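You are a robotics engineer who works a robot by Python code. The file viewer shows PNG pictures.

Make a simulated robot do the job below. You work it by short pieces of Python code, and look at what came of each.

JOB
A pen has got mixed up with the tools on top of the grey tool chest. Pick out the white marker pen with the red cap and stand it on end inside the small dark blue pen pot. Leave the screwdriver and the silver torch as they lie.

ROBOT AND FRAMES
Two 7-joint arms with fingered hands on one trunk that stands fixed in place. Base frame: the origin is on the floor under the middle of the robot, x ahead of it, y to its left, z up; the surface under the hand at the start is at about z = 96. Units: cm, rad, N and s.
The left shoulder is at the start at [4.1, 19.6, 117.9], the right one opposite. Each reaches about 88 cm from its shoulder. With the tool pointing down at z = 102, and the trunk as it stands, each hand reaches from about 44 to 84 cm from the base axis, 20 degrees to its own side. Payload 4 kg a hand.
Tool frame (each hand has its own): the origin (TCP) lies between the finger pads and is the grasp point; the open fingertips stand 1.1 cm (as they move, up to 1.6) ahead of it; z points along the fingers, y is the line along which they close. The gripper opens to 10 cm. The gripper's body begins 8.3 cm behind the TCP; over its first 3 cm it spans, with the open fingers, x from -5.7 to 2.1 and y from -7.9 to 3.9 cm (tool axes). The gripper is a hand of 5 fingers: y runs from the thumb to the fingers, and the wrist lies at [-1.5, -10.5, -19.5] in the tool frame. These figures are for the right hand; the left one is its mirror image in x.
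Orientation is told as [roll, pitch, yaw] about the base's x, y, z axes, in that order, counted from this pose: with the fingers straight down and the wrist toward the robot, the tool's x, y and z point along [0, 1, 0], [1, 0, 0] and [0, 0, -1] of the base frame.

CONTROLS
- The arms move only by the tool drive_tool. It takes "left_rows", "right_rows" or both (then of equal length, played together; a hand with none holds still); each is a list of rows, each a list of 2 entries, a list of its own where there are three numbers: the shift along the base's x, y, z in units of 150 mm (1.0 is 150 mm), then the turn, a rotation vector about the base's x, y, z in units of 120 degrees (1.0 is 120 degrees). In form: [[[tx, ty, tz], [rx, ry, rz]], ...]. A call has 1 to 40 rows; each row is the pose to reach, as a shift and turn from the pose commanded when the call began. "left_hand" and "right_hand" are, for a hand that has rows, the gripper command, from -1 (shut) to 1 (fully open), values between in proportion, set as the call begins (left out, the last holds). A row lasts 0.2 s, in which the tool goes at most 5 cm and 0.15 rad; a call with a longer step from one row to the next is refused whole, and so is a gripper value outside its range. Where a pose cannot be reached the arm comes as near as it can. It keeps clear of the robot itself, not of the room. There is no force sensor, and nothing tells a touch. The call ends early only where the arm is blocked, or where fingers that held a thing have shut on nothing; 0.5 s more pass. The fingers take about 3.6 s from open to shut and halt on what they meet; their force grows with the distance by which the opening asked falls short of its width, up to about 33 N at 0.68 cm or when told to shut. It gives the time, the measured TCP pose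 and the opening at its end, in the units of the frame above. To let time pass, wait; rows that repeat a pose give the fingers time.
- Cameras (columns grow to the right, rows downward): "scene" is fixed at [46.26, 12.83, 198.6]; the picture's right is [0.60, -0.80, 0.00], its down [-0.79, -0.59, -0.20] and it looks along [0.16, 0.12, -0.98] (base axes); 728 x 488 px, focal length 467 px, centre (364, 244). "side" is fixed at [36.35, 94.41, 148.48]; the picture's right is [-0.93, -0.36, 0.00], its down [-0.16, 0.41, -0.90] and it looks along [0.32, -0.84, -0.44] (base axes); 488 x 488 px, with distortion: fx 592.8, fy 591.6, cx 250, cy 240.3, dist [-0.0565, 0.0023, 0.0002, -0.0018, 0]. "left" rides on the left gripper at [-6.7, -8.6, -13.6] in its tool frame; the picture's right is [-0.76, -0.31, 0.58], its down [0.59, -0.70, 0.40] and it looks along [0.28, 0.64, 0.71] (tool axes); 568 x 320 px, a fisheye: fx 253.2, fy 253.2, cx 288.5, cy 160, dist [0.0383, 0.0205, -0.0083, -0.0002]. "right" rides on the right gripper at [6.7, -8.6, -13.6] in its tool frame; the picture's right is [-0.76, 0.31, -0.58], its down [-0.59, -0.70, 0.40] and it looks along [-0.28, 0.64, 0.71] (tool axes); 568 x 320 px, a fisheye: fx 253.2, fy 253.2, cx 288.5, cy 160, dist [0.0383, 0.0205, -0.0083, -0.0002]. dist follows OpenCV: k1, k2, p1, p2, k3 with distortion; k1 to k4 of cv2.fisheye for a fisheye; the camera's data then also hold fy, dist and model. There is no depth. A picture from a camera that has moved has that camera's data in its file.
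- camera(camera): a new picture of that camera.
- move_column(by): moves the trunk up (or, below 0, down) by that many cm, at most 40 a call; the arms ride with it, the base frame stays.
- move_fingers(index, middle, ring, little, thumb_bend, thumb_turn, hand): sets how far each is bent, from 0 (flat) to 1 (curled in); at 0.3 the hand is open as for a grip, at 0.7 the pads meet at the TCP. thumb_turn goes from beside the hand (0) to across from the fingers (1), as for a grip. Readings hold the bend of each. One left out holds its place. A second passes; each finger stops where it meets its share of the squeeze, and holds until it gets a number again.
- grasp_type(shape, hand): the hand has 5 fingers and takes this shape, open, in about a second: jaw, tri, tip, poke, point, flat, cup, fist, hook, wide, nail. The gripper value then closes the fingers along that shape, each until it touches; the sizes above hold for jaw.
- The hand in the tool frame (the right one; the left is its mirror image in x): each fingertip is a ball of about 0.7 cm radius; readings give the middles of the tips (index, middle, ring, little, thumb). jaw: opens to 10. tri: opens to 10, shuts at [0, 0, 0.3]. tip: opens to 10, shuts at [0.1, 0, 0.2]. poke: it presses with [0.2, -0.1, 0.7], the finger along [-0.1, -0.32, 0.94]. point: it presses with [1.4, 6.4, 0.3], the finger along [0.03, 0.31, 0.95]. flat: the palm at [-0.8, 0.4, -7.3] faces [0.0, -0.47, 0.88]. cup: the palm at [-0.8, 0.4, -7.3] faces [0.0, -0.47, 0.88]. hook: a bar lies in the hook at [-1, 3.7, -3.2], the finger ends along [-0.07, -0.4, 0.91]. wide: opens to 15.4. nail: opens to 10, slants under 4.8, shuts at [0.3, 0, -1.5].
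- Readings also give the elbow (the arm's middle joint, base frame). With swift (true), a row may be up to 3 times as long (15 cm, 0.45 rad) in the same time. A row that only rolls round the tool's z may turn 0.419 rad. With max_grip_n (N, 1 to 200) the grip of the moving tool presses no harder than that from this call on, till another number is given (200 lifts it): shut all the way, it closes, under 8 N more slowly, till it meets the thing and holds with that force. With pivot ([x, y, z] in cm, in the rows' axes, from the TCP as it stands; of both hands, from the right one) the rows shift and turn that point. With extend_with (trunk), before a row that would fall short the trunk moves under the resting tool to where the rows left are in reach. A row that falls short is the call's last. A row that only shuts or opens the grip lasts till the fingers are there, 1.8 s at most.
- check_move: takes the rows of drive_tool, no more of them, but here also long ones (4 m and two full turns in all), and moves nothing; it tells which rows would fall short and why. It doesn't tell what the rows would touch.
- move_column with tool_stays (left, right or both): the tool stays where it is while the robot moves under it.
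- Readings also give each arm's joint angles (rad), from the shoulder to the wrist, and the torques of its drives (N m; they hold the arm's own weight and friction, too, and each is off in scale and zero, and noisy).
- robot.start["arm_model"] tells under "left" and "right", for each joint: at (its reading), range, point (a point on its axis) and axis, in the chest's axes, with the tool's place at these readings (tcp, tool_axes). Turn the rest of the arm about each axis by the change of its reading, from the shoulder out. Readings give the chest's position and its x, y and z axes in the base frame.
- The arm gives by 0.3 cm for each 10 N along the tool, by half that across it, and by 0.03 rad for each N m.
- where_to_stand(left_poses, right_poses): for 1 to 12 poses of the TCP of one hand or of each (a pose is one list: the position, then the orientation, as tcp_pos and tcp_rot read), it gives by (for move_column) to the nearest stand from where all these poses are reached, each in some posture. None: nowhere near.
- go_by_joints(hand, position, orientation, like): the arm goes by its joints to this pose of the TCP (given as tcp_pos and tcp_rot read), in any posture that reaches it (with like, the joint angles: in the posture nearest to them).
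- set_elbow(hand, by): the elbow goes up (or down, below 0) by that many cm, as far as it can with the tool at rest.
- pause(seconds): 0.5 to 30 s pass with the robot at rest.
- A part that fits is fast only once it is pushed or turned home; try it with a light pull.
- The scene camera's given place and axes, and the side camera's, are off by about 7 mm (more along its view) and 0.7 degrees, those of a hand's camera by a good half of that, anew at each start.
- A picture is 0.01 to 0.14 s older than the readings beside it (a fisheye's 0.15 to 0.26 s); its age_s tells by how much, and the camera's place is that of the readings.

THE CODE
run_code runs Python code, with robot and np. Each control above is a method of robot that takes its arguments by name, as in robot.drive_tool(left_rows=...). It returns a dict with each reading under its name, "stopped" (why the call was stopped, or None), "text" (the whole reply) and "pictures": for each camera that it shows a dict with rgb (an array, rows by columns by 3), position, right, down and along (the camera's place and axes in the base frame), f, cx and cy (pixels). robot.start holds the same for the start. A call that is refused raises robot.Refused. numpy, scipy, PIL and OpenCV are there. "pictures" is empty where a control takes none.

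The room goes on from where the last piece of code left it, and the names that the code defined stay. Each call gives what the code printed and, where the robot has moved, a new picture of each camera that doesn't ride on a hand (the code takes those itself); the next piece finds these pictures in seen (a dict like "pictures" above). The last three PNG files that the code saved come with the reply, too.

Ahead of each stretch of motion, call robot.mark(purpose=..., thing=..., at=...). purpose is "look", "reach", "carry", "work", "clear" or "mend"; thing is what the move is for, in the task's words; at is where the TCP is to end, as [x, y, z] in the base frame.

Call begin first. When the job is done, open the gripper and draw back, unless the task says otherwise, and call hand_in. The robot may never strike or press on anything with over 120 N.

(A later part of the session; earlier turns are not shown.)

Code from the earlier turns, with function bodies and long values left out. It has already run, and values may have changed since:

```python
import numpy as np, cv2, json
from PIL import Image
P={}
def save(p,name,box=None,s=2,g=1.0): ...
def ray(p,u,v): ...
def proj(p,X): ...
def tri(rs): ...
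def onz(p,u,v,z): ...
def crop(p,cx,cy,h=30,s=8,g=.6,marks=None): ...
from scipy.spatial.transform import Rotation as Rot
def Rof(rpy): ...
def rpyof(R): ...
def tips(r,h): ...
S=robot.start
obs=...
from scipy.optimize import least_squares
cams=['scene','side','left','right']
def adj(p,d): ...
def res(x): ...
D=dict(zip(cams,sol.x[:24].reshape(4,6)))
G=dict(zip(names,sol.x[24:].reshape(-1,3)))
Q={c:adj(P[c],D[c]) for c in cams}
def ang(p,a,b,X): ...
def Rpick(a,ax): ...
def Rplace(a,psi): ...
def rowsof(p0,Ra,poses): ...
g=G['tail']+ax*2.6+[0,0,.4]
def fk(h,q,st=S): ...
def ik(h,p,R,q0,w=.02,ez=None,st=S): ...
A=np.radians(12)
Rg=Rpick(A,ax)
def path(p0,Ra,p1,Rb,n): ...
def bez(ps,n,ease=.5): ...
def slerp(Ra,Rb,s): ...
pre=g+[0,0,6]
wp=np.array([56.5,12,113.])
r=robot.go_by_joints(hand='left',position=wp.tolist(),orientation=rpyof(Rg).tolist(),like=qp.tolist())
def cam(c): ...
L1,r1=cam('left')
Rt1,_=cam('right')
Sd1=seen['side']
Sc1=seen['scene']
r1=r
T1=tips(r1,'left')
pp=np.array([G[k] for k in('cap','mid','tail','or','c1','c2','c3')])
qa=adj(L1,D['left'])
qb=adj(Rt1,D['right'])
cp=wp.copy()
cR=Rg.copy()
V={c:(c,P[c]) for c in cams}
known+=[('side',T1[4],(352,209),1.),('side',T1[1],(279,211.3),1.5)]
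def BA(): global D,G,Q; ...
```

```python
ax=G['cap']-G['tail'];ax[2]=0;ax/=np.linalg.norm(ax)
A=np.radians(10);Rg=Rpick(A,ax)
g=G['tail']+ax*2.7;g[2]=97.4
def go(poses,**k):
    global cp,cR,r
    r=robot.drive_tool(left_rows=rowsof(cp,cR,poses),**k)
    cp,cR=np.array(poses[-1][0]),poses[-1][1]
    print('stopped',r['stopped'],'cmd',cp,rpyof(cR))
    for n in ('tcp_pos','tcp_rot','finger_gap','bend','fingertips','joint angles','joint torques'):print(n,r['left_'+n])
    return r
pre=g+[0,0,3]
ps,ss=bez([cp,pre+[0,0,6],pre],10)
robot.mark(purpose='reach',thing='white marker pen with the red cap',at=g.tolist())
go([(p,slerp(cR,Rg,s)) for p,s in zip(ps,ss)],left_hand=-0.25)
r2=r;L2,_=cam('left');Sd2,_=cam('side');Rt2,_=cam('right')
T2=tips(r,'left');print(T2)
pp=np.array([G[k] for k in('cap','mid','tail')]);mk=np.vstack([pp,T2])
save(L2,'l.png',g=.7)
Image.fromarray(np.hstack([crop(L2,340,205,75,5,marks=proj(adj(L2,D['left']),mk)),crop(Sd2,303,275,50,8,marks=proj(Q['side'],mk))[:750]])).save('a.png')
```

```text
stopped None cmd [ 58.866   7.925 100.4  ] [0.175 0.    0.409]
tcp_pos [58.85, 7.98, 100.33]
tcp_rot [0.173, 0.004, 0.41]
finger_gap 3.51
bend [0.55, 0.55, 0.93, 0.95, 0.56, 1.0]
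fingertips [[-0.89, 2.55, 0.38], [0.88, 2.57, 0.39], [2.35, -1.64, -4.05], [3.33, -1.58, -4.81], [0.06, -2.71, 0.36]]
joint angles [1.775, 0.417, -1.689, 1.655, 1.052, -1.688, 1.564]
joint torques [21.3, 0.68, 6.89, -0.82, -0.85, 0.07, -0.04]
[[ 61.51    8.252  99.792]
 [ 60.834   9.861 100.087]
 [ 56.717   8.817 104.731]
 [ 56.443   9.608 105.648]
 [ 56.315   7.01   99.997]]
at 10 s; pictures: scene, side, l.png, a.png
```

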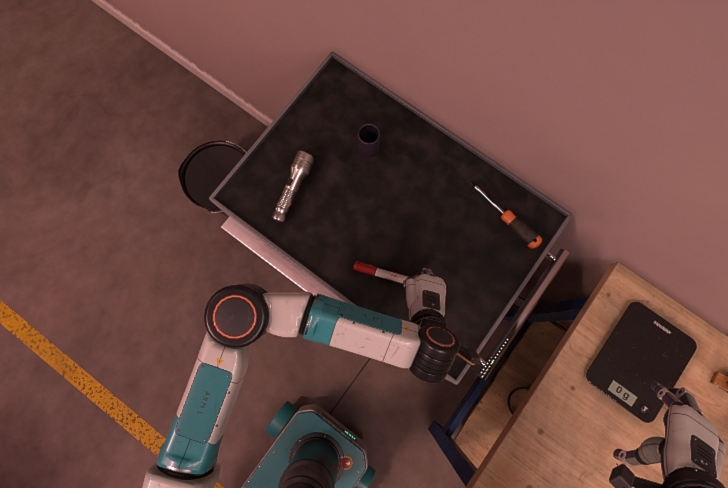

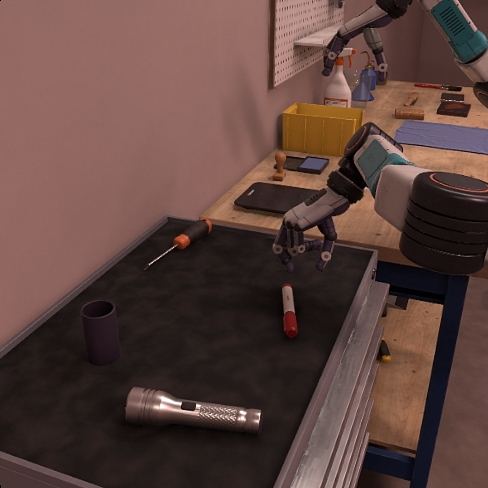

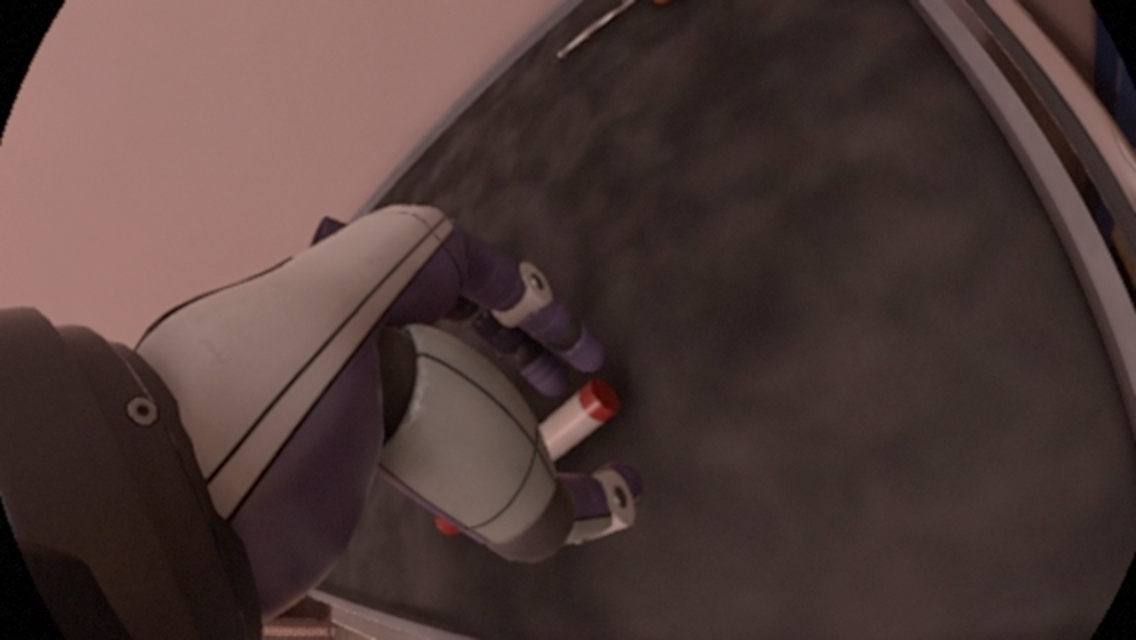

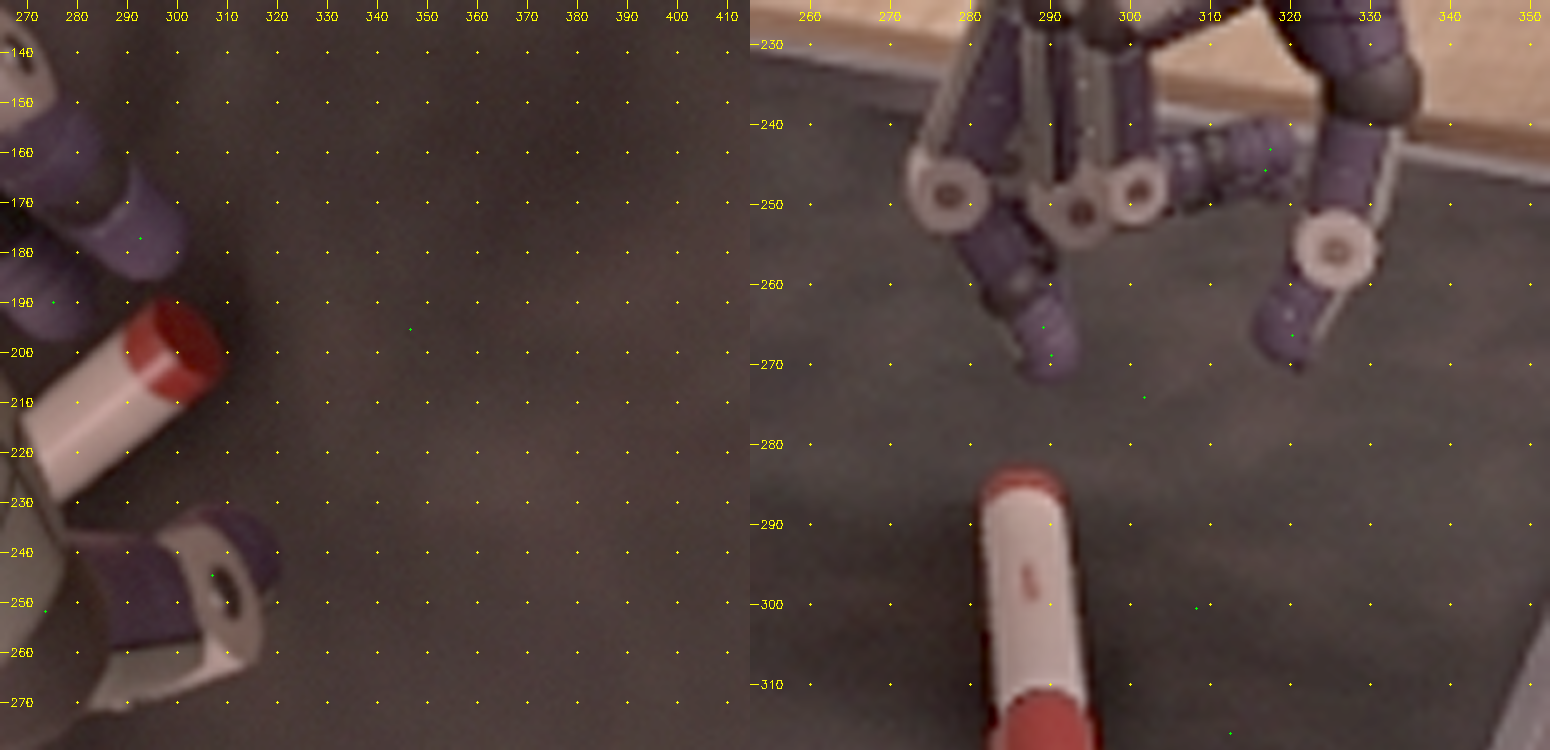

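```python
L3,_=cam('left');Sd3,_=cam('side');Rt3,_=cam('right');Sc3,_=cam('scene')
Image.fromarray(np.vstack([np.hstack([crop(Sc3,383,273,37,8),crop(Sd3,290,310,37,8)]),np.hstack([crop(L3,265,225,59,5)[:592,:590],np.zeros((590,2,3),np.uint8),crop(Rt3,30,110,37,8)[:590]])])).save('a.png')
Image.fromarray(np.hstack([np.clip(4*np.abs(Sc3['rgb'].astype(int)-P['scene']['rgb']),0,255),np.clip(4*np.abs(Sd3['rgb'].astype(int)-P['side']['rgb']),0,255)]).astype(np.uint8)).save('b.png')
```

```text
at 10 s; pictures: a.png, b.png
```

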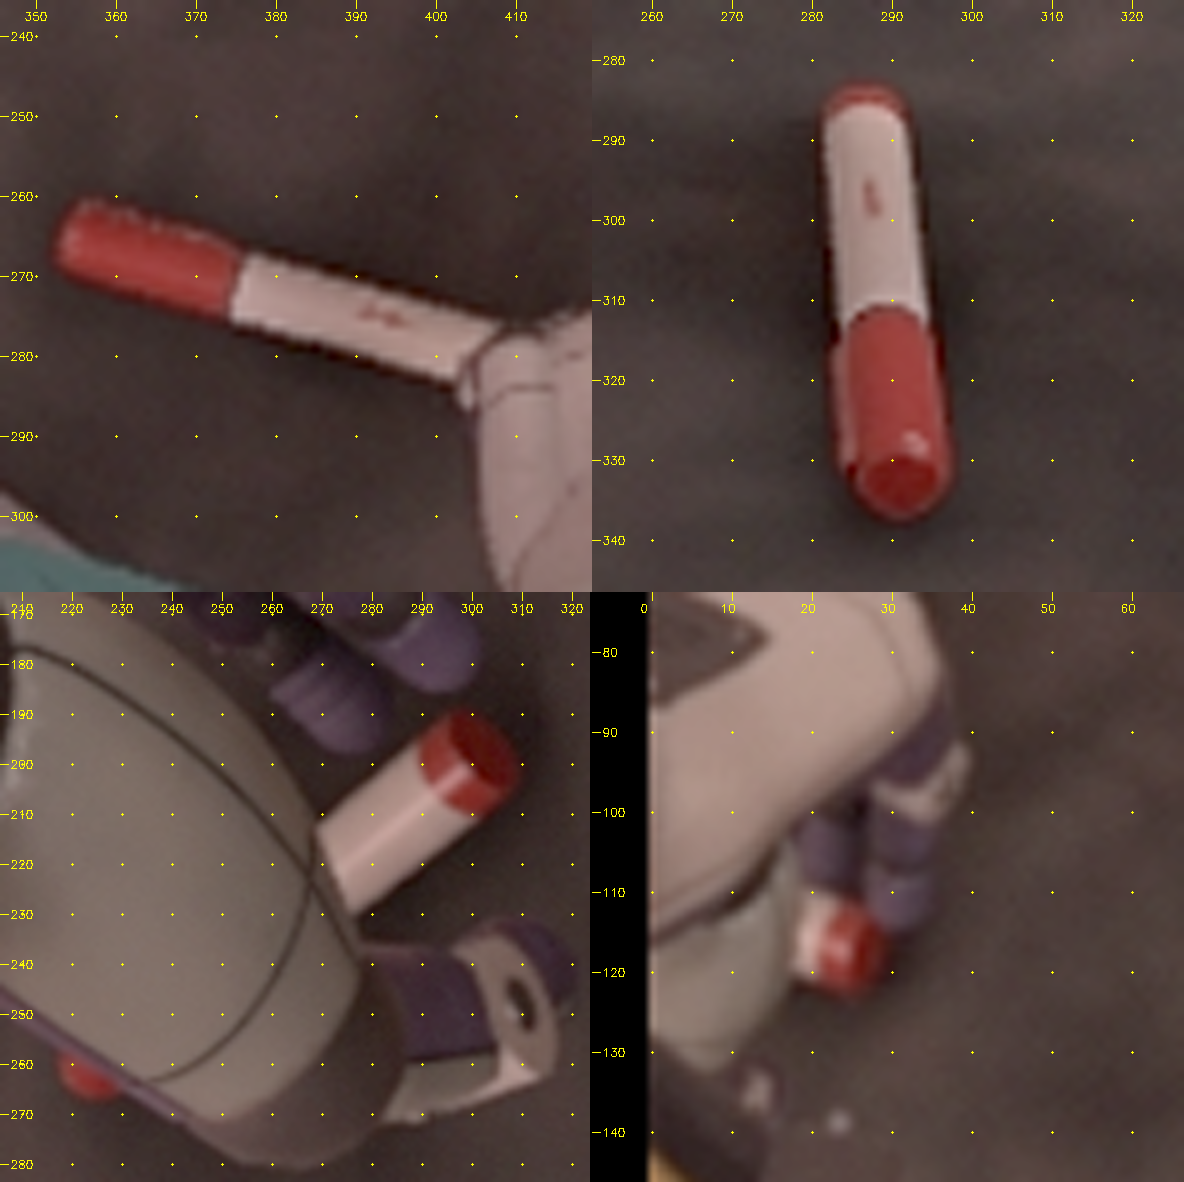

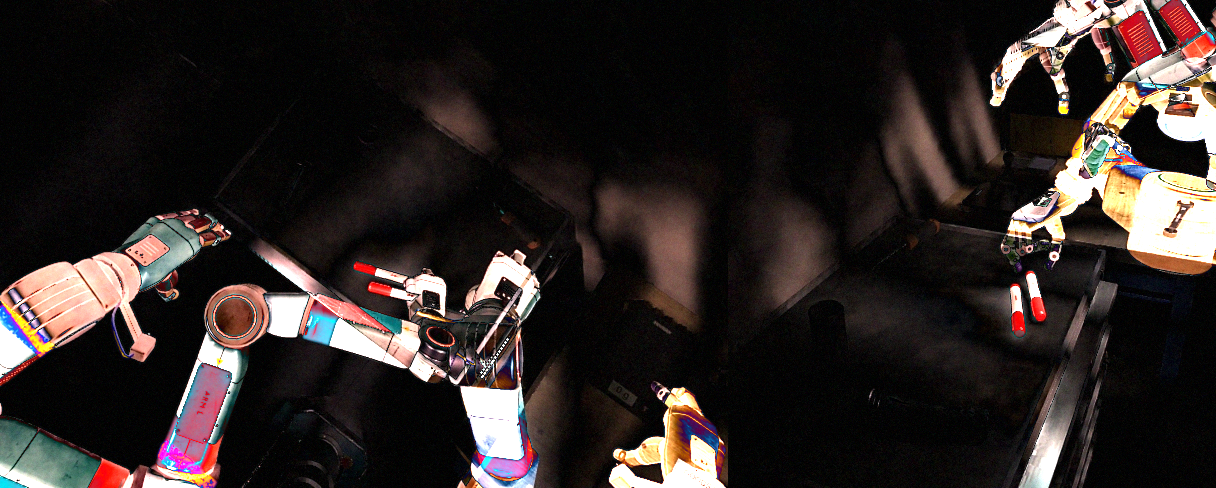

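```python
V['L3']=('left',L3);V['R3']=('right',Rt3)
obs['cap2']=dict(scene=(352.8,265.2),side=(291.2,332.8))
obs['mid2']=dict(scene=(375.2,271.2),side=(289,315.3))
obs['tail2']=dict(side=(286.6,287.5),L3=(302.7,197.2),R3=(26.3,117.6))
known+=[('L3',T2[0],(292.7,176.3),1.5),('L3',T2[1],(275,189),1.5),('L3',T2[4],(308.5,243),2.5),('side',T2[4],(319.6,266.2),1.),('side',T2[1],(290,268.5),1.)]
BA()
a2=G['cap2']-G['tail2'];print(np.linalg.norm(a2),np.degrees(np.arctan2(-a2[0],a2[1])))
print('dia',ang(Q['L3'],(289.5,196),(300,210.5),G['tail2']+a2/np.linalg.norm(a2)*.7))
```

```text
23.275483719962555 {'scene': array([-0.487,  0.257,  0.589, -0.01 ,  0.001, -0.002]), 'side': array([-0.029,  0.043, -0.513, -0.002,  0.006, -0.005]), 'left': array([-0.045, -0.009, -0.369,  0.002,  0.002,  0.005]), 'right': array([-0.05 ,  0.122, -0.553,  0.004, -0.005, -0.002])}
rim [ 80.267  37.386 103.911] [0.134 0.112 0.151]
base [80.279 37.397 95.816] [0.139 0.117 0.208]
cap [54.468 17.999 97.005] [0.101 0.112 0.142]
mid [56.385 13.633 96.917] [0.102 0.111 0.174]
tail [59.877  5.515 96.924] [0.104 0.114 0.146]
c1 [94.413 -8.753 97.055] [0.176 0.149 0.142]
c2 [48.879 -8.86  97.026] [0.1   0.13  0.135]
c3 [48.809 58.44  97.108] [0.149 0.177 0.16 ]
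or [85.236  2.525 97.515] [0.143 0.112 0.153]
btn [62.423 45.789 99.375] [0.131 0.149 0.199]
cap2 [56.178 23.528 96.987] [0.107 0.15  0.178]
mid2 [58.015 18.825 96.807] [0.109 0.153 0.177]
tail2 [61.033 10.183 96.426] [0.077 0.104 0.11 ]
14.212093506513762 19.99139931361583
dia 1.6166664899757472
at 10 s; pictures: none, as the robot has not moved
```

```python
for k in ('tail','tail2','mid','mid2','cap','cap2'):
    print(k,tri([ray(Q[c],*uv) for c,uv in obs[k].items()]))
    for c,uv in obs[k].items(): print('   ',c,onz(Q[c],*uv,96.9),onz(Q[c],*uv,96.5),proj(Q[c],G[k])[0]-uv)
print(L2['position'],L3['position'],L2['along'],L3['along'])
for p,rr_ in ((P['left'],S),(L1,r1),(L2,r2),(L3,r2)):
    R_=Rof(rr_['left_tcp_rot']);print(R_.T@(p['position']-rr_['left_tcp_pos']),R_.T@p['along'],R_.T@p['right'])
```

```text
tail (array([59.861,  5.517, 96.961]), [0.09, 0.04, 0.1, 0.02, 0.11])
    side [59.794  5.505 96.9  ] [59.977  4.815 96.5  ] [-0.444 -0.156]
    left [59.847  5.503 96.9  ] [60.093  5.277 96.5  ] [-0.138 -0.115]
    right [59.918  5.425 96.9  ] [59.978  5.39  96.5  ] [-0.522 -0.098]
    L1 [59.895  5.52  96.9  ] [60.002  5.601 96.5  ] [0.025 0.083]
    R1 [59.928  5.667 96.9  ] [60.01   5.905 96.5  ] [0.309 0.68 ]
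tail2 (array([61.062, 10.156, 96.416]), [0.12, 0.07, 0.09])
    side [60.957 10.896 96.9  ] [61.148 10.247 96.5  ] [0.748 0.34 ]
    L3 [60.823  9.802 96.9  ] [60.979 10.14  96.5  ] [ 0.145 -0.341]
    R3 [60.889  9.735 96.9  ] [60.98 10.01 96.5 ] [-0.239 -0.521]
mid (array([56.391, 13.616, 96.897]), [0.07, 0.04, 0.07, 0.06, 0.05])
    scene [56.439 13.571 96.9  ] [56.481 13.573 96.5  ] [-0.37   0.024]
    right [56.351 13.629 96.9  ] [56.378 13.669 96.5  ] [ 0.143 -0.209]
    left [56.316 13.606 96.9  ] [56.532 13.449 96.5  ] [-0.321 -0.166]
    side [56.445 13.633 96.9  ] [56.601 13.005 96.5  ] [0.368 0.004]
    L1 [56.389 13.665 96.9  ] [56.447 13.861 96.5  ] [ 0.184 -0.042]
mid2 (array([58.005, 18.822, 96.801]), [0.03, 0.03])
    scene [57.96 18.81 96.9 ] [58.008 18.833 96.5  ] [ 0.089 -0.187]
    side [57.997 18.968 96.9  ] [58.165 18.382 96.5  ] [0.147 0.029]
cap (array([54.452, 18.012, 97.01 ]), [0.12, 0.03, 0.15, 0.16, 0.17])
    scene [54.396 18.115 96.9  ] [54.43  18.135 96.5  ] [0.641 0.004]
    side [54.482 17.91  96.9  ] [54.623 17.315 96.5  ] [-0.021 -0.224]
    left [54.598 17.83  96.9  ] [54.8   17.709 96.5  ] [-0.263  0.658]
    right [54.344 18.154 96.9  ] [54.353 18.236 96.5  ] [ 1.2   -0.143]
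    L1 [54.576 17.938 96.9  ] [54.608 18.195 96.5  ] [-0.755  0.866]
cap2 (array([56.153, 23.522, 96.979]), [0.07, 0.07])
    scene [56.092 23.516 96.9  ] [56.133 23.557 96.5  ] [ 0.191 -0.396]
    side [56.254 23.416 96.9  ] [56.409 22.863 96.5  ] [0.297 0.058]
[ 54.69  -3.59 112.73] [ 54.69  -3.59 112.73] [ 0.424  0.623 -0.657] [ 0.424  0.623 -0.657]
[ -6.507  -8.531 -13.601] [0.284 0.641 0.713] [-0.757 -0.306  0.578]
[ -6.66   -8.605 -13.768] [0.287 0.642 0.711] [-0.756 -0.304  0.58 ]
[ -6.691  -8.477 -13.723] [0.283 0.64  0.714] [-0.759 -0.306  0.575]
[ -6.691  -8.477 -13.723] [0.283 0.64  0.714] [-0.759 -0.306  0.575]
at 10 s; pictures: none, as the robot has not moved
```

```python
print([p['age_s'] for p in (L3,Rt3,Sd3,Sc3)])
r=robot.pause(seconds=0.5);r4=r;print(r['time_s'],r['left_tcp_pos'],r['left_tcp_rot'],r['left_fingertips'],r['left_finger_gap'])
L4,_=cam('left');Sd4,_=cam('side');Rt4,_=cam('right');Sc4,_=cam('scene')
Image.fromarray(np.vstack([np.hstack([crop(Sc4,383,273,37,8),crop(Sd4,290,310,37,8)]),np.hstack([crop(L4,290,210,37,8),crop(Rt4,30,110,37,8)])])).save('a.png')
```

```text
[0.196, 0.209, 0.029, 0.025]
10.1 [58.85, 7.98, 100.33] [0.171, 0.002, 0.411] [[-0.89, 2.55, 0.38], [0.88, 2.57, 0.39], [2.37, -1.67, -4.08], [3.33, -1.58, -4.81], [0.06, -2.71, 0.36]] 3.57
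at 10 s; pictures: scene, side, a.png
```

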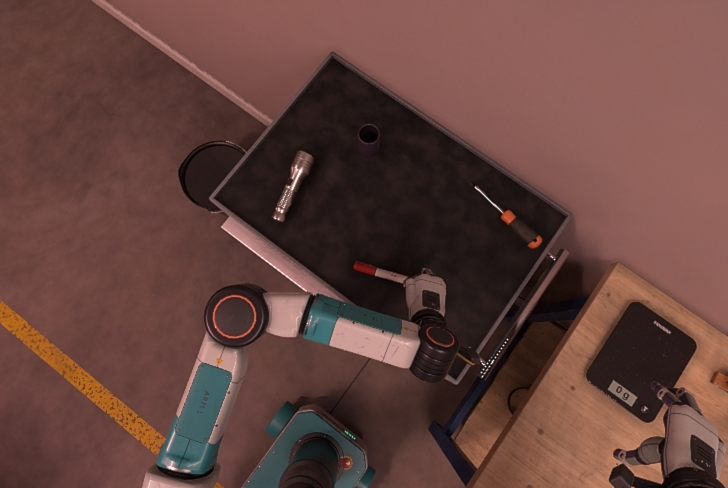

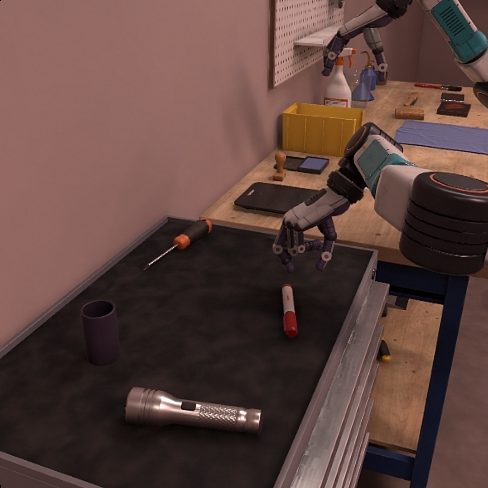

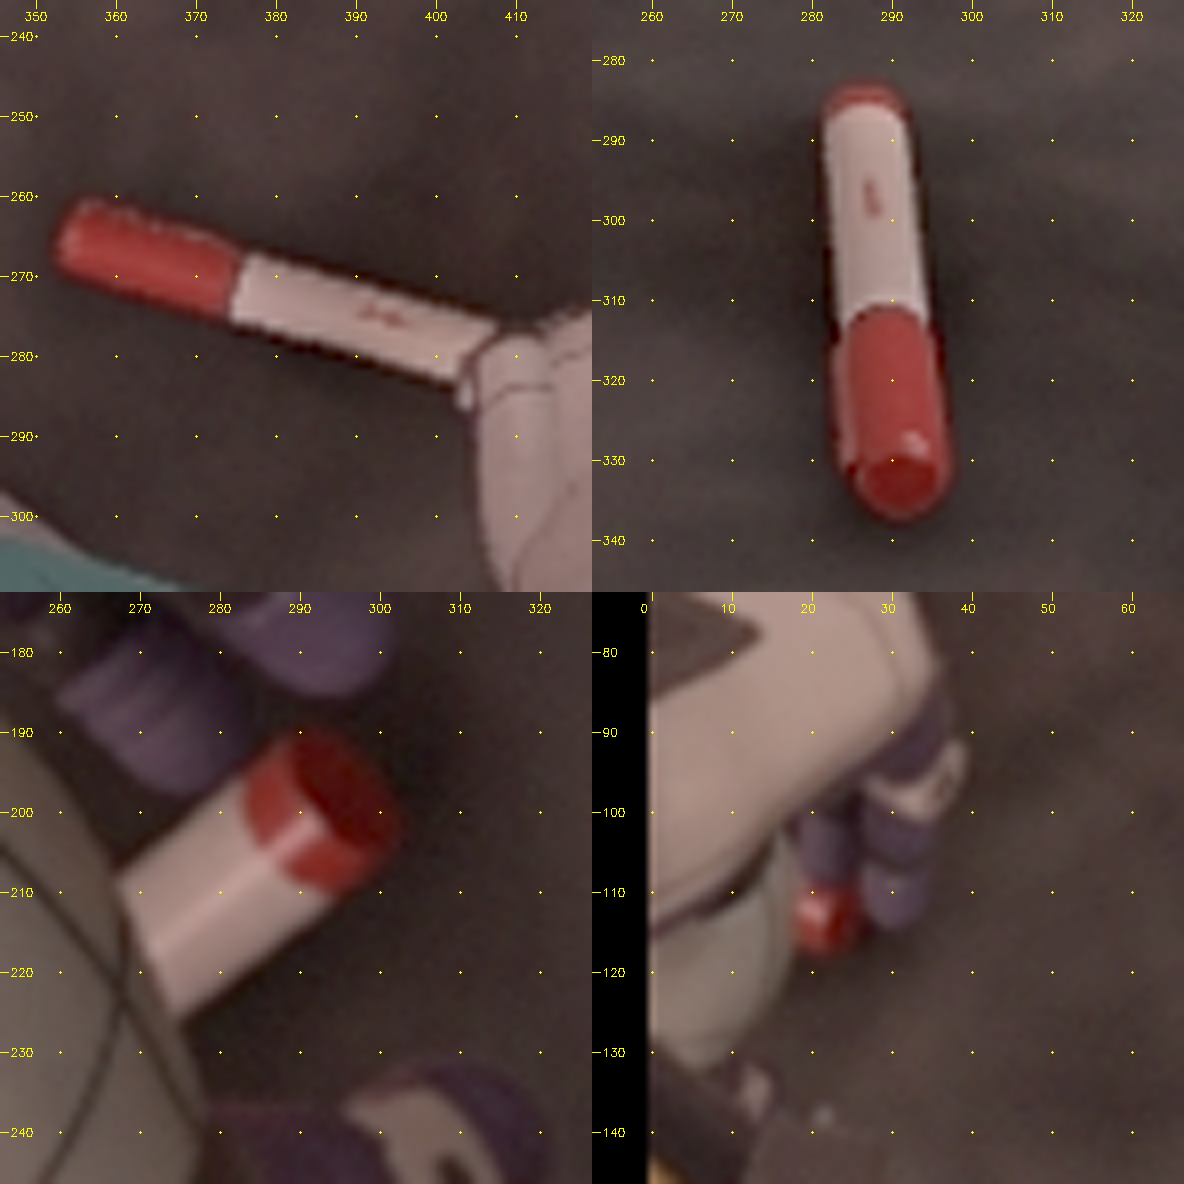

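```python
V['L3']=('left',L4);V['R3']=('right',Rt4)
obs['tail2']=dict(side=(286.6,287.3),L3=(295.7,197.4),R3=(23.7,112.7))
BA()
a2=G['cap2']-G['tail2'];print(np.linalg.norm(a2),np.degrees(np.arctan2(-a2[0],a2[1])))
print('dia',ang(Q['L3'],(283.2,196),(293.5,210.7),G['tail2']+a2/np.linalg.norm(a2)*.7), ang(Q['L1'],(427.3,181),(435.7,192.7),G['tail']+ax*.7))
```

```text
20.595006850223186 {'scene': array([-0.482,  0.223,  0.54 , -0.01 ,  0.001, -0.002]), 'side': array([ 0.003,  0.073, -0.484, -0.002,  0.005, -0.005]), 'left': array([-0.047, -0.007, -0.394,  0.002,  0.002,  0.005]), 'right': array([-0.062,  0.162, -0.527,  0.004, -0.004, -0.004])}
rim [ 80.283  37.361 103.877] [0.134 0.112 0.151]
base [80.296 37.371 95.781] [0.139 0.117 0.208]
cap [54.479 17.955 96.979] [0.102 0.112 0.142]
mid [56.396 13.588 96.9  ] [0.102 0.111 0.174]
tail [59.892  5.462 96.895] [0.105 0.114 0.146]
c1 [94.475 -8.801 97.023] [0.176 0.149 0.142]
c2 [48.904 -8.943 96.992] [0.1   0.13  0.135]
c3 [48.801 58.425 97.074] [0.149 0.177 0.161]
or [85.277  2.481 97.486] [0.143 0.112 0.153]
btn [62.432 45.765 99.354] [0.131 0.149 0.199]
cap2 [56.199 23.491 96.965] [0.107 0.15  0.178]
mid2 [58.04  18.785 96.785] [0.109 0.153 0.177]
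tail2 [61.027 10.7   96.818] [0.077 0.105 0.108]
13.672401897554495 20.68245686482382
dia 1.6266142517111983 1.6074592650950148
at 10 s; pictures: none, as the robot has not moved
```

```python
ax=G['cap2']-G['tail2'];ax[2]=0;ax/=np.linalg.norm(ax)
A=np.radians(4);Rg=Rpick(A,ax)
g=G['tail2']+ax*2.45;g[2]=97.22
ps,ss=bez([cp,g+[0,0,3.3],g+[0,0,3.3],g],8)
print(np.array(ps))
robot.mark(purpose='reach',thing='white marker pen with the red cap',at=g.tolist())
go([(p,slerp(cR,Rg,s*1.4)) for p,s in zip(ps,ss)])
r5=r;L5,_=cam('left');Sd5,_=cam('side')
T5=tips(r,'left');print(T5)
pp=np.array([G[k] for k in('cap2','mid2','tail2')]);mk=np.vstack([pp,T5])
Image.fromarray(np.hstack([crop(L5,300,205,60,6,marks=proj(adj(L5,D['left']),mk)),crop(Sd5,290,295,45,8,marks=proj(Q['side'],mk))])).save('a.png')
```

```text
[[ 59.026   8.551 100.415]
 [ 59.253   9.44  100.431]
 [ 59.525  10.503 100.43 ]
 [ 59.818  11.649 100.337]
 [ 60.075  12.653  99.82 ]
 [ 60.153  12.956  98.783]
 [ 60.162  12.99   97.866]
 [ 60.162  12.992  97.22 ]]
stopped None cmd [60.162 12.992 97.22 ] [0.07  0.    0.361]
tcp_pos [60.21, 12.96, 97.24]
tcp_rot [0.072, 0.001, 0.358]
finger_gap 3.62
bend [0.55, 0.55, 0.94, 0.95, 0.56, 1.0]
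fingertips [[-0.89, 2.55, 0.38], [0.88, 2.57, 0.39], [2.37, -1.67, -4.08], [3.33, -1.58, -4.81], [-0.03, -2.58, 0.38]]
joint angles [1.721, 0.599, -1.707, 1.733, 0.972, -1.497, 1.518]
joint torques [20.12, 1.86, 6.19, -0.75, -0.86, 0.12, -0.07]
[[ 62.899  13.048  96.794]
 [ 62.299  14.709  96.912]
 [ 57.924  14.315 101.482]
 [ 57.692  15.195 102.279]
 [ 57.794  12.053  96.861]]
at 12 s; pictures: scene, side, a.png
```

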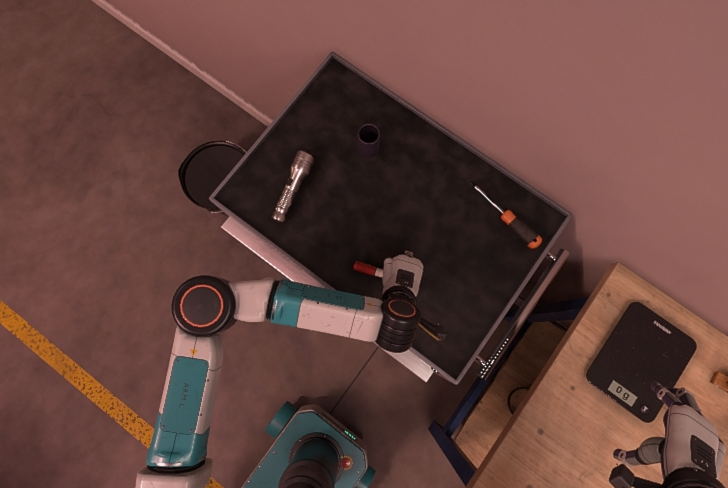

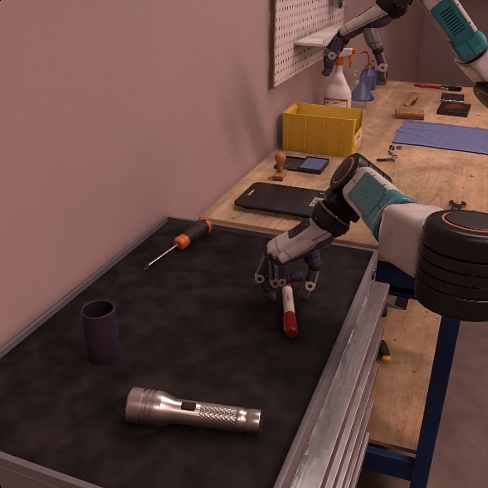

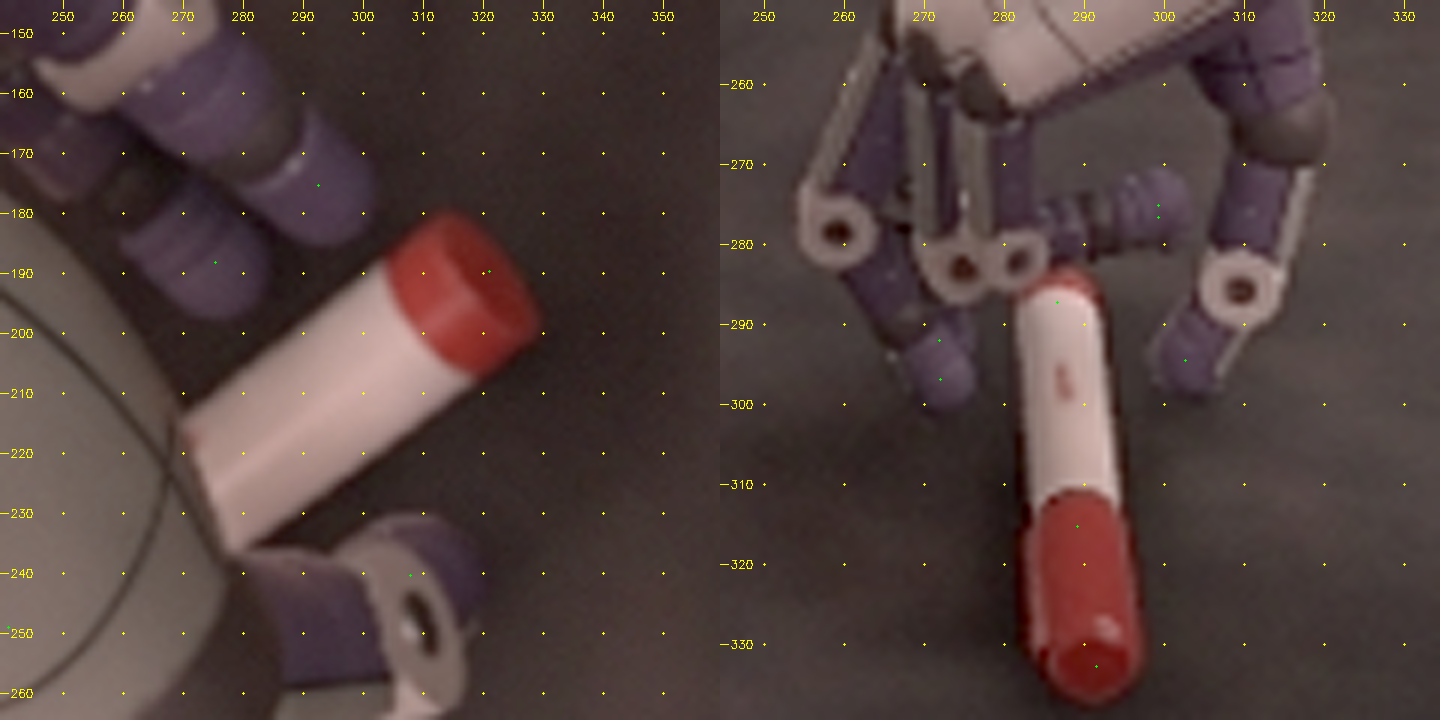

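```python
g2=g+[0,0,-.13]
robot.mark(purpose='reach',thing='white marker pen with the red cap',at=g2.tolist())
go([(g2,Rg)]*5,left_hand=-1,max_grip_n=12)
r6=r;L6,_=cam('left');Sd6,_=cam('side')
T6=tips(r,'left');print(T6)
mk=np.vstack([pp,T6])
Image.fromarray(np.hstack([crop(L6,300,205,60,6,marks=proj(adj(L6,D['left']),mk)),crop(Sd6,290,295,45,8,marks=proj(Q['side'],mk))])).save('a.png')
```

```text
stopped None cmd [60.162 12.992 97.09 ] [0.07  0.    0.361]
tcp_pos [60.16, 13.0, 97.21]
tcp_rot [0.072, 0.003, 0.358]
finger_gap 1.46
bend [0.66, 0.66, 0.94, 0.96, 0.64, 1.0]
fingertips [[-0.78, 1.29, 0.34], [0.88, 1.18, 0.47], [2.23, -1.73, -4.22], [3.32, -1.6, -4.99], [0.05, -1.56, 0.31]]
joint angles [1.719, 0.602, -1.707, 1.735, 0.972, -1.496, 1.518]
joint torques [19.08, 1.02, 5.56, -1.41, -0.87, 0.17, -0.01]
[[ 61.631  12.746  96.811]
 [ 60.945  14.267  96.801]
 [ 57.879  14.197 101.585]
 [ 57.642  15.21  102.431]
 [ 58.673  12.521  96.909]]
at 14 s; pictures: scene, side, a.png
```

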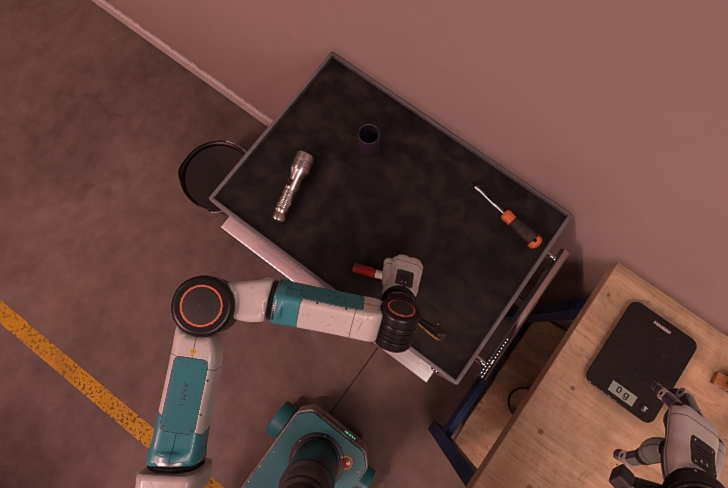

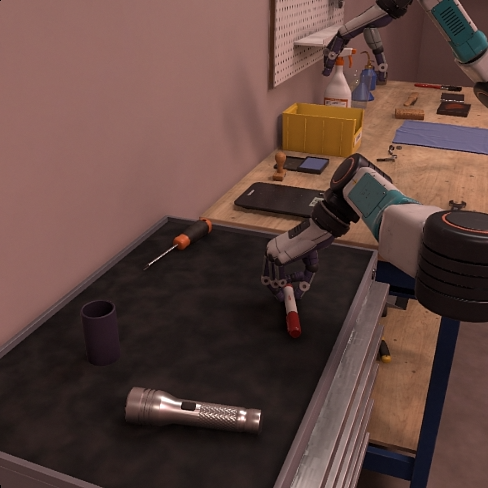

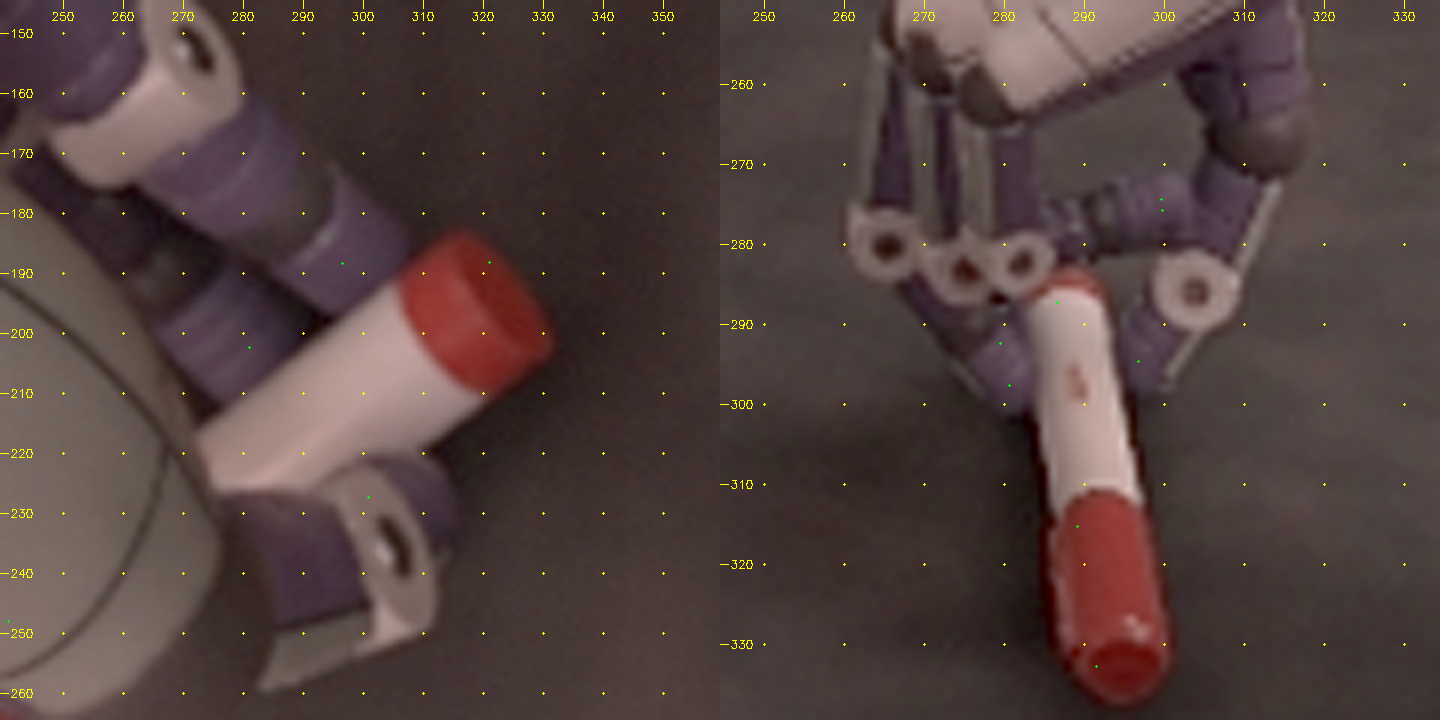

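```python
robot.mark(purpose='carry',thing='white marker pen with the red cap',at=(g2+[0,0,4.5]).tolist())
go([(g2+[0,0,d],Rg) for d in (.6,1.4,2.3,3.4,4.5)])
r7=r;L7,_=cam('left');Sd7,_=cam('side');Sc7,_=cam('scene')
T7=tips(r,'left')
Image.fromarray(np.hstack([crop(L7,300,205,60,6),crop(Sd7,290,280,45,8),crop(Sc7,383,273,45,8)])).save('a.png')
```

```text
stopped None cmd [ 60.162  12.992 101.59 ] [0.07  0.    0.361]
tcp_pos [60.07, 13.04, 101.56]
tcp_rot [0.072, 0.001, 0.358]
finger_gap 1.28
bend [0.66, 0.66, 1.0, 1.0, 0.64, 1.0]
fingertips [[-0.91, 1.24, 0.34], [0.79, 1.15, 0.43], [2.4, -2.0, -5.41], [3.24, -1.67, -6.31], [-0.01, -1.46, 0.25]]
joint angles [1.773, 0.604, -1.656, 1.73, 1.03, -1.552, 1.468]
joint torques [21.11, 0.37, 6.57, -1.32, -0.78, 0.12, -0.12]
at 15 s; pictures: scene, side
```

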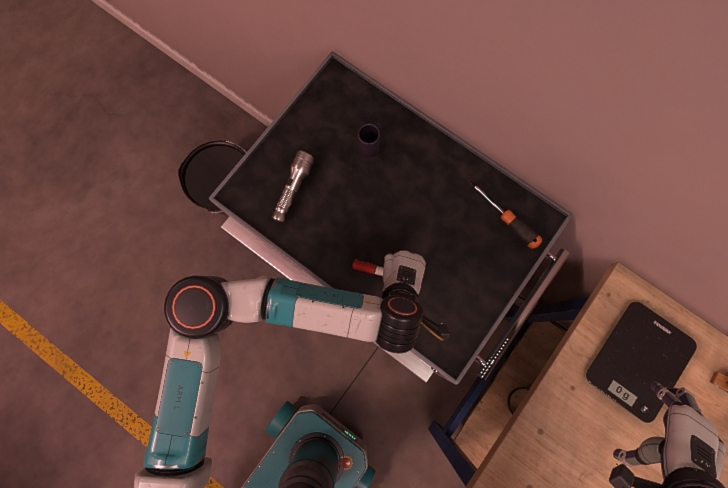

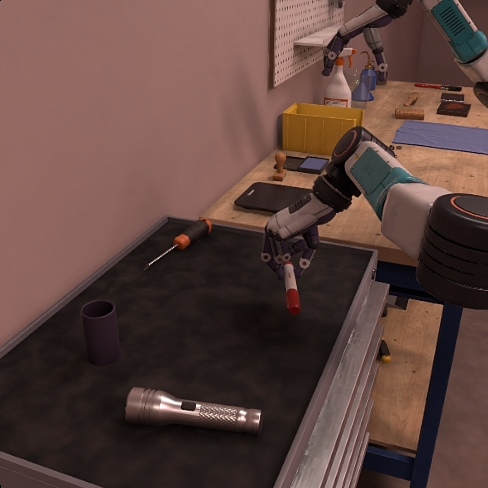

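```python
Image.fromarray(np.hstack([crop(L7,300,205,40,6),crop(Sd7,290,285,40,6),crop(Sc7,373,268,30,8)])).save('a2.png')
```

```text
at 15 s; pictures: a2.png
```

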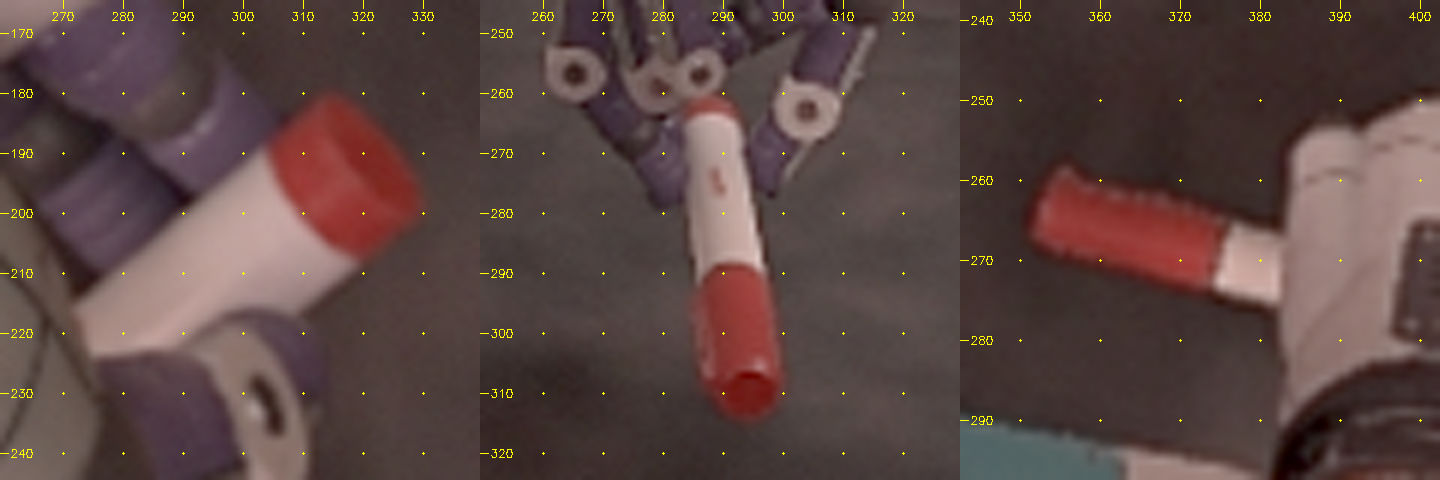

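```python
capw,e1=tri([ray(Q['scene'],351.8,263.5),ray(Q['side'],294.6,309.8)])
tlw,e2=tri([ray(adj(L7,D['left']),321.3,190.3),ray(Q['side'],288,264.8)])
R7=Rof(r7['left_tcp_rot']);p7=np.array(r7['left_tcp_pos'])
capt=R7.T@(capw-p7);tlt=R7.T@(tlw-p7);print(capw,tlw,e1,e2,capt,tlt,np.linalg.norm(capt-tlt))
def Rup(psi):
    u=(capt-tlt)/np.linalg.norm(capt-tlt)
    return Rot.align_vectors([[0,0,-1],[np.cos(psi),np.sin(psi),0]],[u,[0,0,1]],weights=[1e4,1])[0].as_matrix()
for psi in (-25,-35,-45):
    Rp=Rup(np.radians(psi));top=G['rim']+[0,0,2.5]-Rp@capt
    ps,ss=bez([cp,cp+[0,0,10],top+[-9,-11,2.5],top],18)
    car=[(p,slerp(cR,Rp,s)) for p,s in zip(ps,ss)]
    full=car+[(top-[0,0,5],Rp),(top-[0,0,10],Rp)]
    print(psi,top,np.linalg.norm(Rot.from_matrix(Rp@cR.T).as_rotvec()),robot.check_move(left_rows=rowsof(cp,cR,full))['text'])
    q=np.array(r7['left_joint angles'])
    for i,(p,R) in enumerate(full):
        q,e=ik('left',p,R,q);pts=fk('left',q)[2]
        if i%3==1:print('  ',q,p+R@capt,pts[3],pts[5])
```

```text
[ 55.873  23.437 101.111] [ 60.95   10.715 101.237] [0.04, 0.04] [0.0, 0.0] [11.147 -0.287  1.254] [-2.503  0.01   0.143] 13.697561408687674
-25 [ 79.989  37.547 117.592] 1.6954891476736662 every row is in reach
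left fingertips at the last pose, as now bent (base frame): [[80.8, 38.5, 108.5], [80.8, 38.5, 106.8], [74.1, 38.1, 105.7], [73.4, 38.8, 104.9], [79.6, 36.1, 107.5]]
   [ 1.792  0.656 -1.614  1.782  1.012 -1.533  1.548] [ 55.861  23.445 102.692] [ 32.775  38.187 122.214] [ 49.147  10.912 123.336]
   [ 1.806  0.779 -1.535  1.828  0.955 -1.436  1.669] [ 57.569  25.043 105.279] [ 30.225  41.599 122.428] [ 48.2    15.653 126.549]
   [ 1.766  0.908 -1.461  1.804  0.843 -1.242  1.82 ] [ 61.774  28.009 106.822] [ 27.323  44.841 121.222] [ 48.742  22.122 127.41 ]
   [ 1.67   0.984 -1.391  1.702  0.671 -0.996  2.048] [ 67.687  31.335 107.306] [ 25.517  46.57  119.127] [ 50.772  28.29  125.553]
   [ 1.536  0.978 -1.301  1.535  0.436 -0.778  2.35 ] [ 73.992  34.429 107.115] [ 25.609  46.483 116.516] [ 53.89   32.948 122.017]
   [ 1.407  0.911 -1.179  1.349  0.184 -0.635  2.634] [ 79.103  36.815 106.564] [ 26.939  45.043 113.697] [ 57.024  35.763 118.386]
   [ 1.151  0.837 -1.047  1.24  -0.197 -0.529  2.928] [80.283 37.361 96.377] [ 26.781  43.361 107.571] [ 57.822  36.312 107.453]
-35 [ 80.026  37.595 117.592] 1.6409690986289531 every row is in reach
left fingertips at the last pose, as now bent (base frame): [[81.0, 38.4, 108.5], [81.0, 38.4, 106.8], [74.3, 39.2, 105.7], [73.7, 40.0, 104.9], [79.4, 36.2, 107.5]]
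   [ 1.791  0.66  -1.61   1.779  1.022 -1.524  1.533] [ 55.956  23.485 102.672] [ 32.709  38.294 122.187] [ 49.27   11.138 123.438]
   [ 1.802  0.791 -1.524  1.814  0.992 -1.403  1.62 ] [ 57.828  25.166 105.235] [ 29.98   41.91  122.317] [ 48.56   16.462 126.838]
   [ 1.758  0.927 -1.44   1.772  0.928 -1.174  1.721] [ 62.13   28.196 106.777] [ 26.857  45.286 121.042] [ 49.289  23.748 127.841]
   [ 1.66   1.007 -1.366  1.651  0.829 -0.878  1.881] [ 68.013  31.528 107.28 ] [ 24.885  47.067 118.992] [ 51.346  30.816 125.99 ]
   [ 1.526  1.002 -1.273  1.467  0.671 -0.598  2.109] [ 74.183  34.557 107.108] [ 24.936  47.007 116.463] [ 54.32   36.251 122.304]
   [ 1.381  0.929 -1.12   1.268  0.473 -0.404  2.324] [ 79.142  36.843 106.563] [ 26.375  45.491 113.408] [ 57.243  39.576 118.451]
   [ 1.062  0.811 -0.832  1.153  0.135 -0.254  2.463] [80.283 37.361 96.377] [ 26.31   42.992 105.857] [ 57.981  40.228 107.453]
-45 [ 80.071  37.636 117.592] 1.5995492653813481 every row is in reach
left fingertips at the last pose, as now bent (base frame): [[81.2, 38.2, 108.5], [81.2, 38.3, 106.8], [74.8, 40.2, 105.7], [74.3, 41.1, 104.9], [79.2, 36.4, 107.5]]
   [ 1.79   0.663 -1.607  1.774  1.032 -1.516  1.518] [ 56.05   23.525 102.659] [ 32.651  38.388 122.165] [ 49.401  11.354 123.54 ]
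   [ 1.798  0.8   -1.512  1.797  1.032 -1.374  1.567] [ 58.089  25.284 105.204] [ 29.786  42.153 122.219] [ 48.973  17.231 127.122]
   [ 1.75   0.939 -1.421  1.733  1.025 -1.117  1.608] [ 62.49   28.373 106.745] [ 26.565  45.56  120.895] [ 49.989  25.301 128.254]
   [ 1.655  1.016 -1.346  1.582  1.032 -0.788  1.663] [ 68.344  31.707 107.262] [ 24.642  47.252 118.929] [ 52.23   33.242 126.402]
   [ 1.548  1.006 -1.288  1.365  1.081 -0.46   1.703] [ 74.381  34.673 107.103] [ 24.869  47.078 116.875] [ 55.243  39.448 122.572]
   [ 1.491  0.94  -1.285  1.131  1.303 -0.198  1.584] [ 79.183  36.869 106.563] [ 26.508  45.654 115.453] [ 58.104  43.296 118.511]
   [ 1.113  0.806 -0.85   0.998  1.785 -0.146  0.819] [80.283 37.361 96.377] [ 27.015  42.827 106.903] [ 58.818  44.057 107.457]
at 15 s; pictures: scene, side
```

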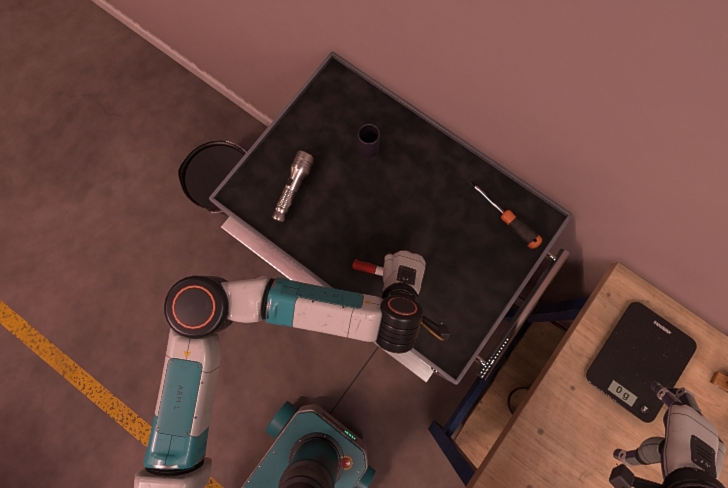

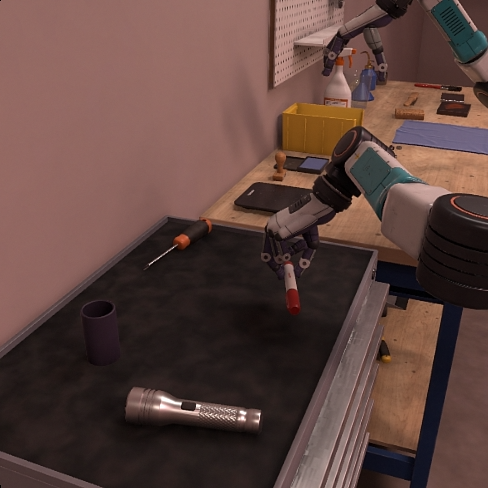

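```python
Rp=Rup(np.radians(-31));top=G['rim']+[0,0,2.5]-Rp@capt
ps,ss=bez([cp,cp+[0,0,10],top+[-9,-11,2.5],top],18)
car=[(p,slerp(cR,Rp,s)) for p,s in zip(ps,ss)]
robot.mark(purpose='carry',thing='white marker pen with the red cap',at=top.tolist())
go(car)
r8=r;L8,_=cam('left');Sd8,_=cam('side');Sc8,_=cam('scene')
R8=Rof(r['left_tcp_rot']);p8=np.array(r['left_tcp_pos'])
th=np.linspace(0,2*np.pi,16,endpoint=False);ring=G['rim']+2.2*np.c_[np.cos(th),np.sin(th),0*th]
mk=np.vstack([p8+R8@capt,p8+R8@tlt,ring,tips(r,'left')])
save(L8,'l8.png',g=.7)
Image.fromarray(np.hstack([crop(Sd8,100,270,100,4,marks=proj(Q['side'],mk)),crop(Sc8,368,120,50,8,marks=proj(Q['scene'],mk))])).save('a8.png')
```

```text
stopped None cmd [ 80.01   37.577 117.592] [-1.49  -0.022  1.028]
tcp_pos [80.13, 37.64, 117.53]
tcp_rot [-1.493, -0.019, 1.028]
finger_gap 1.38
bend [0.67, 0.66, 1.0, 1.0, 0.64, 1.0]
fingertips [[-0.91, 1.24, 0.34], [0.79, 1.15, 0.43], [2.31, -1.85, -5.46], [3.24, -1.67, -6.31], [0.01, -1.5, 0.22]]
joint angles [1.356, 0.901, -1.101, 1.257, 0.246, -0.457, 2.562]
joint torques [21.39, 3.98, 5.9, 2.03, -0.42, 0.65, -0.16]
at 20 s; pictures: scene, side, l8.png, a8.png
```

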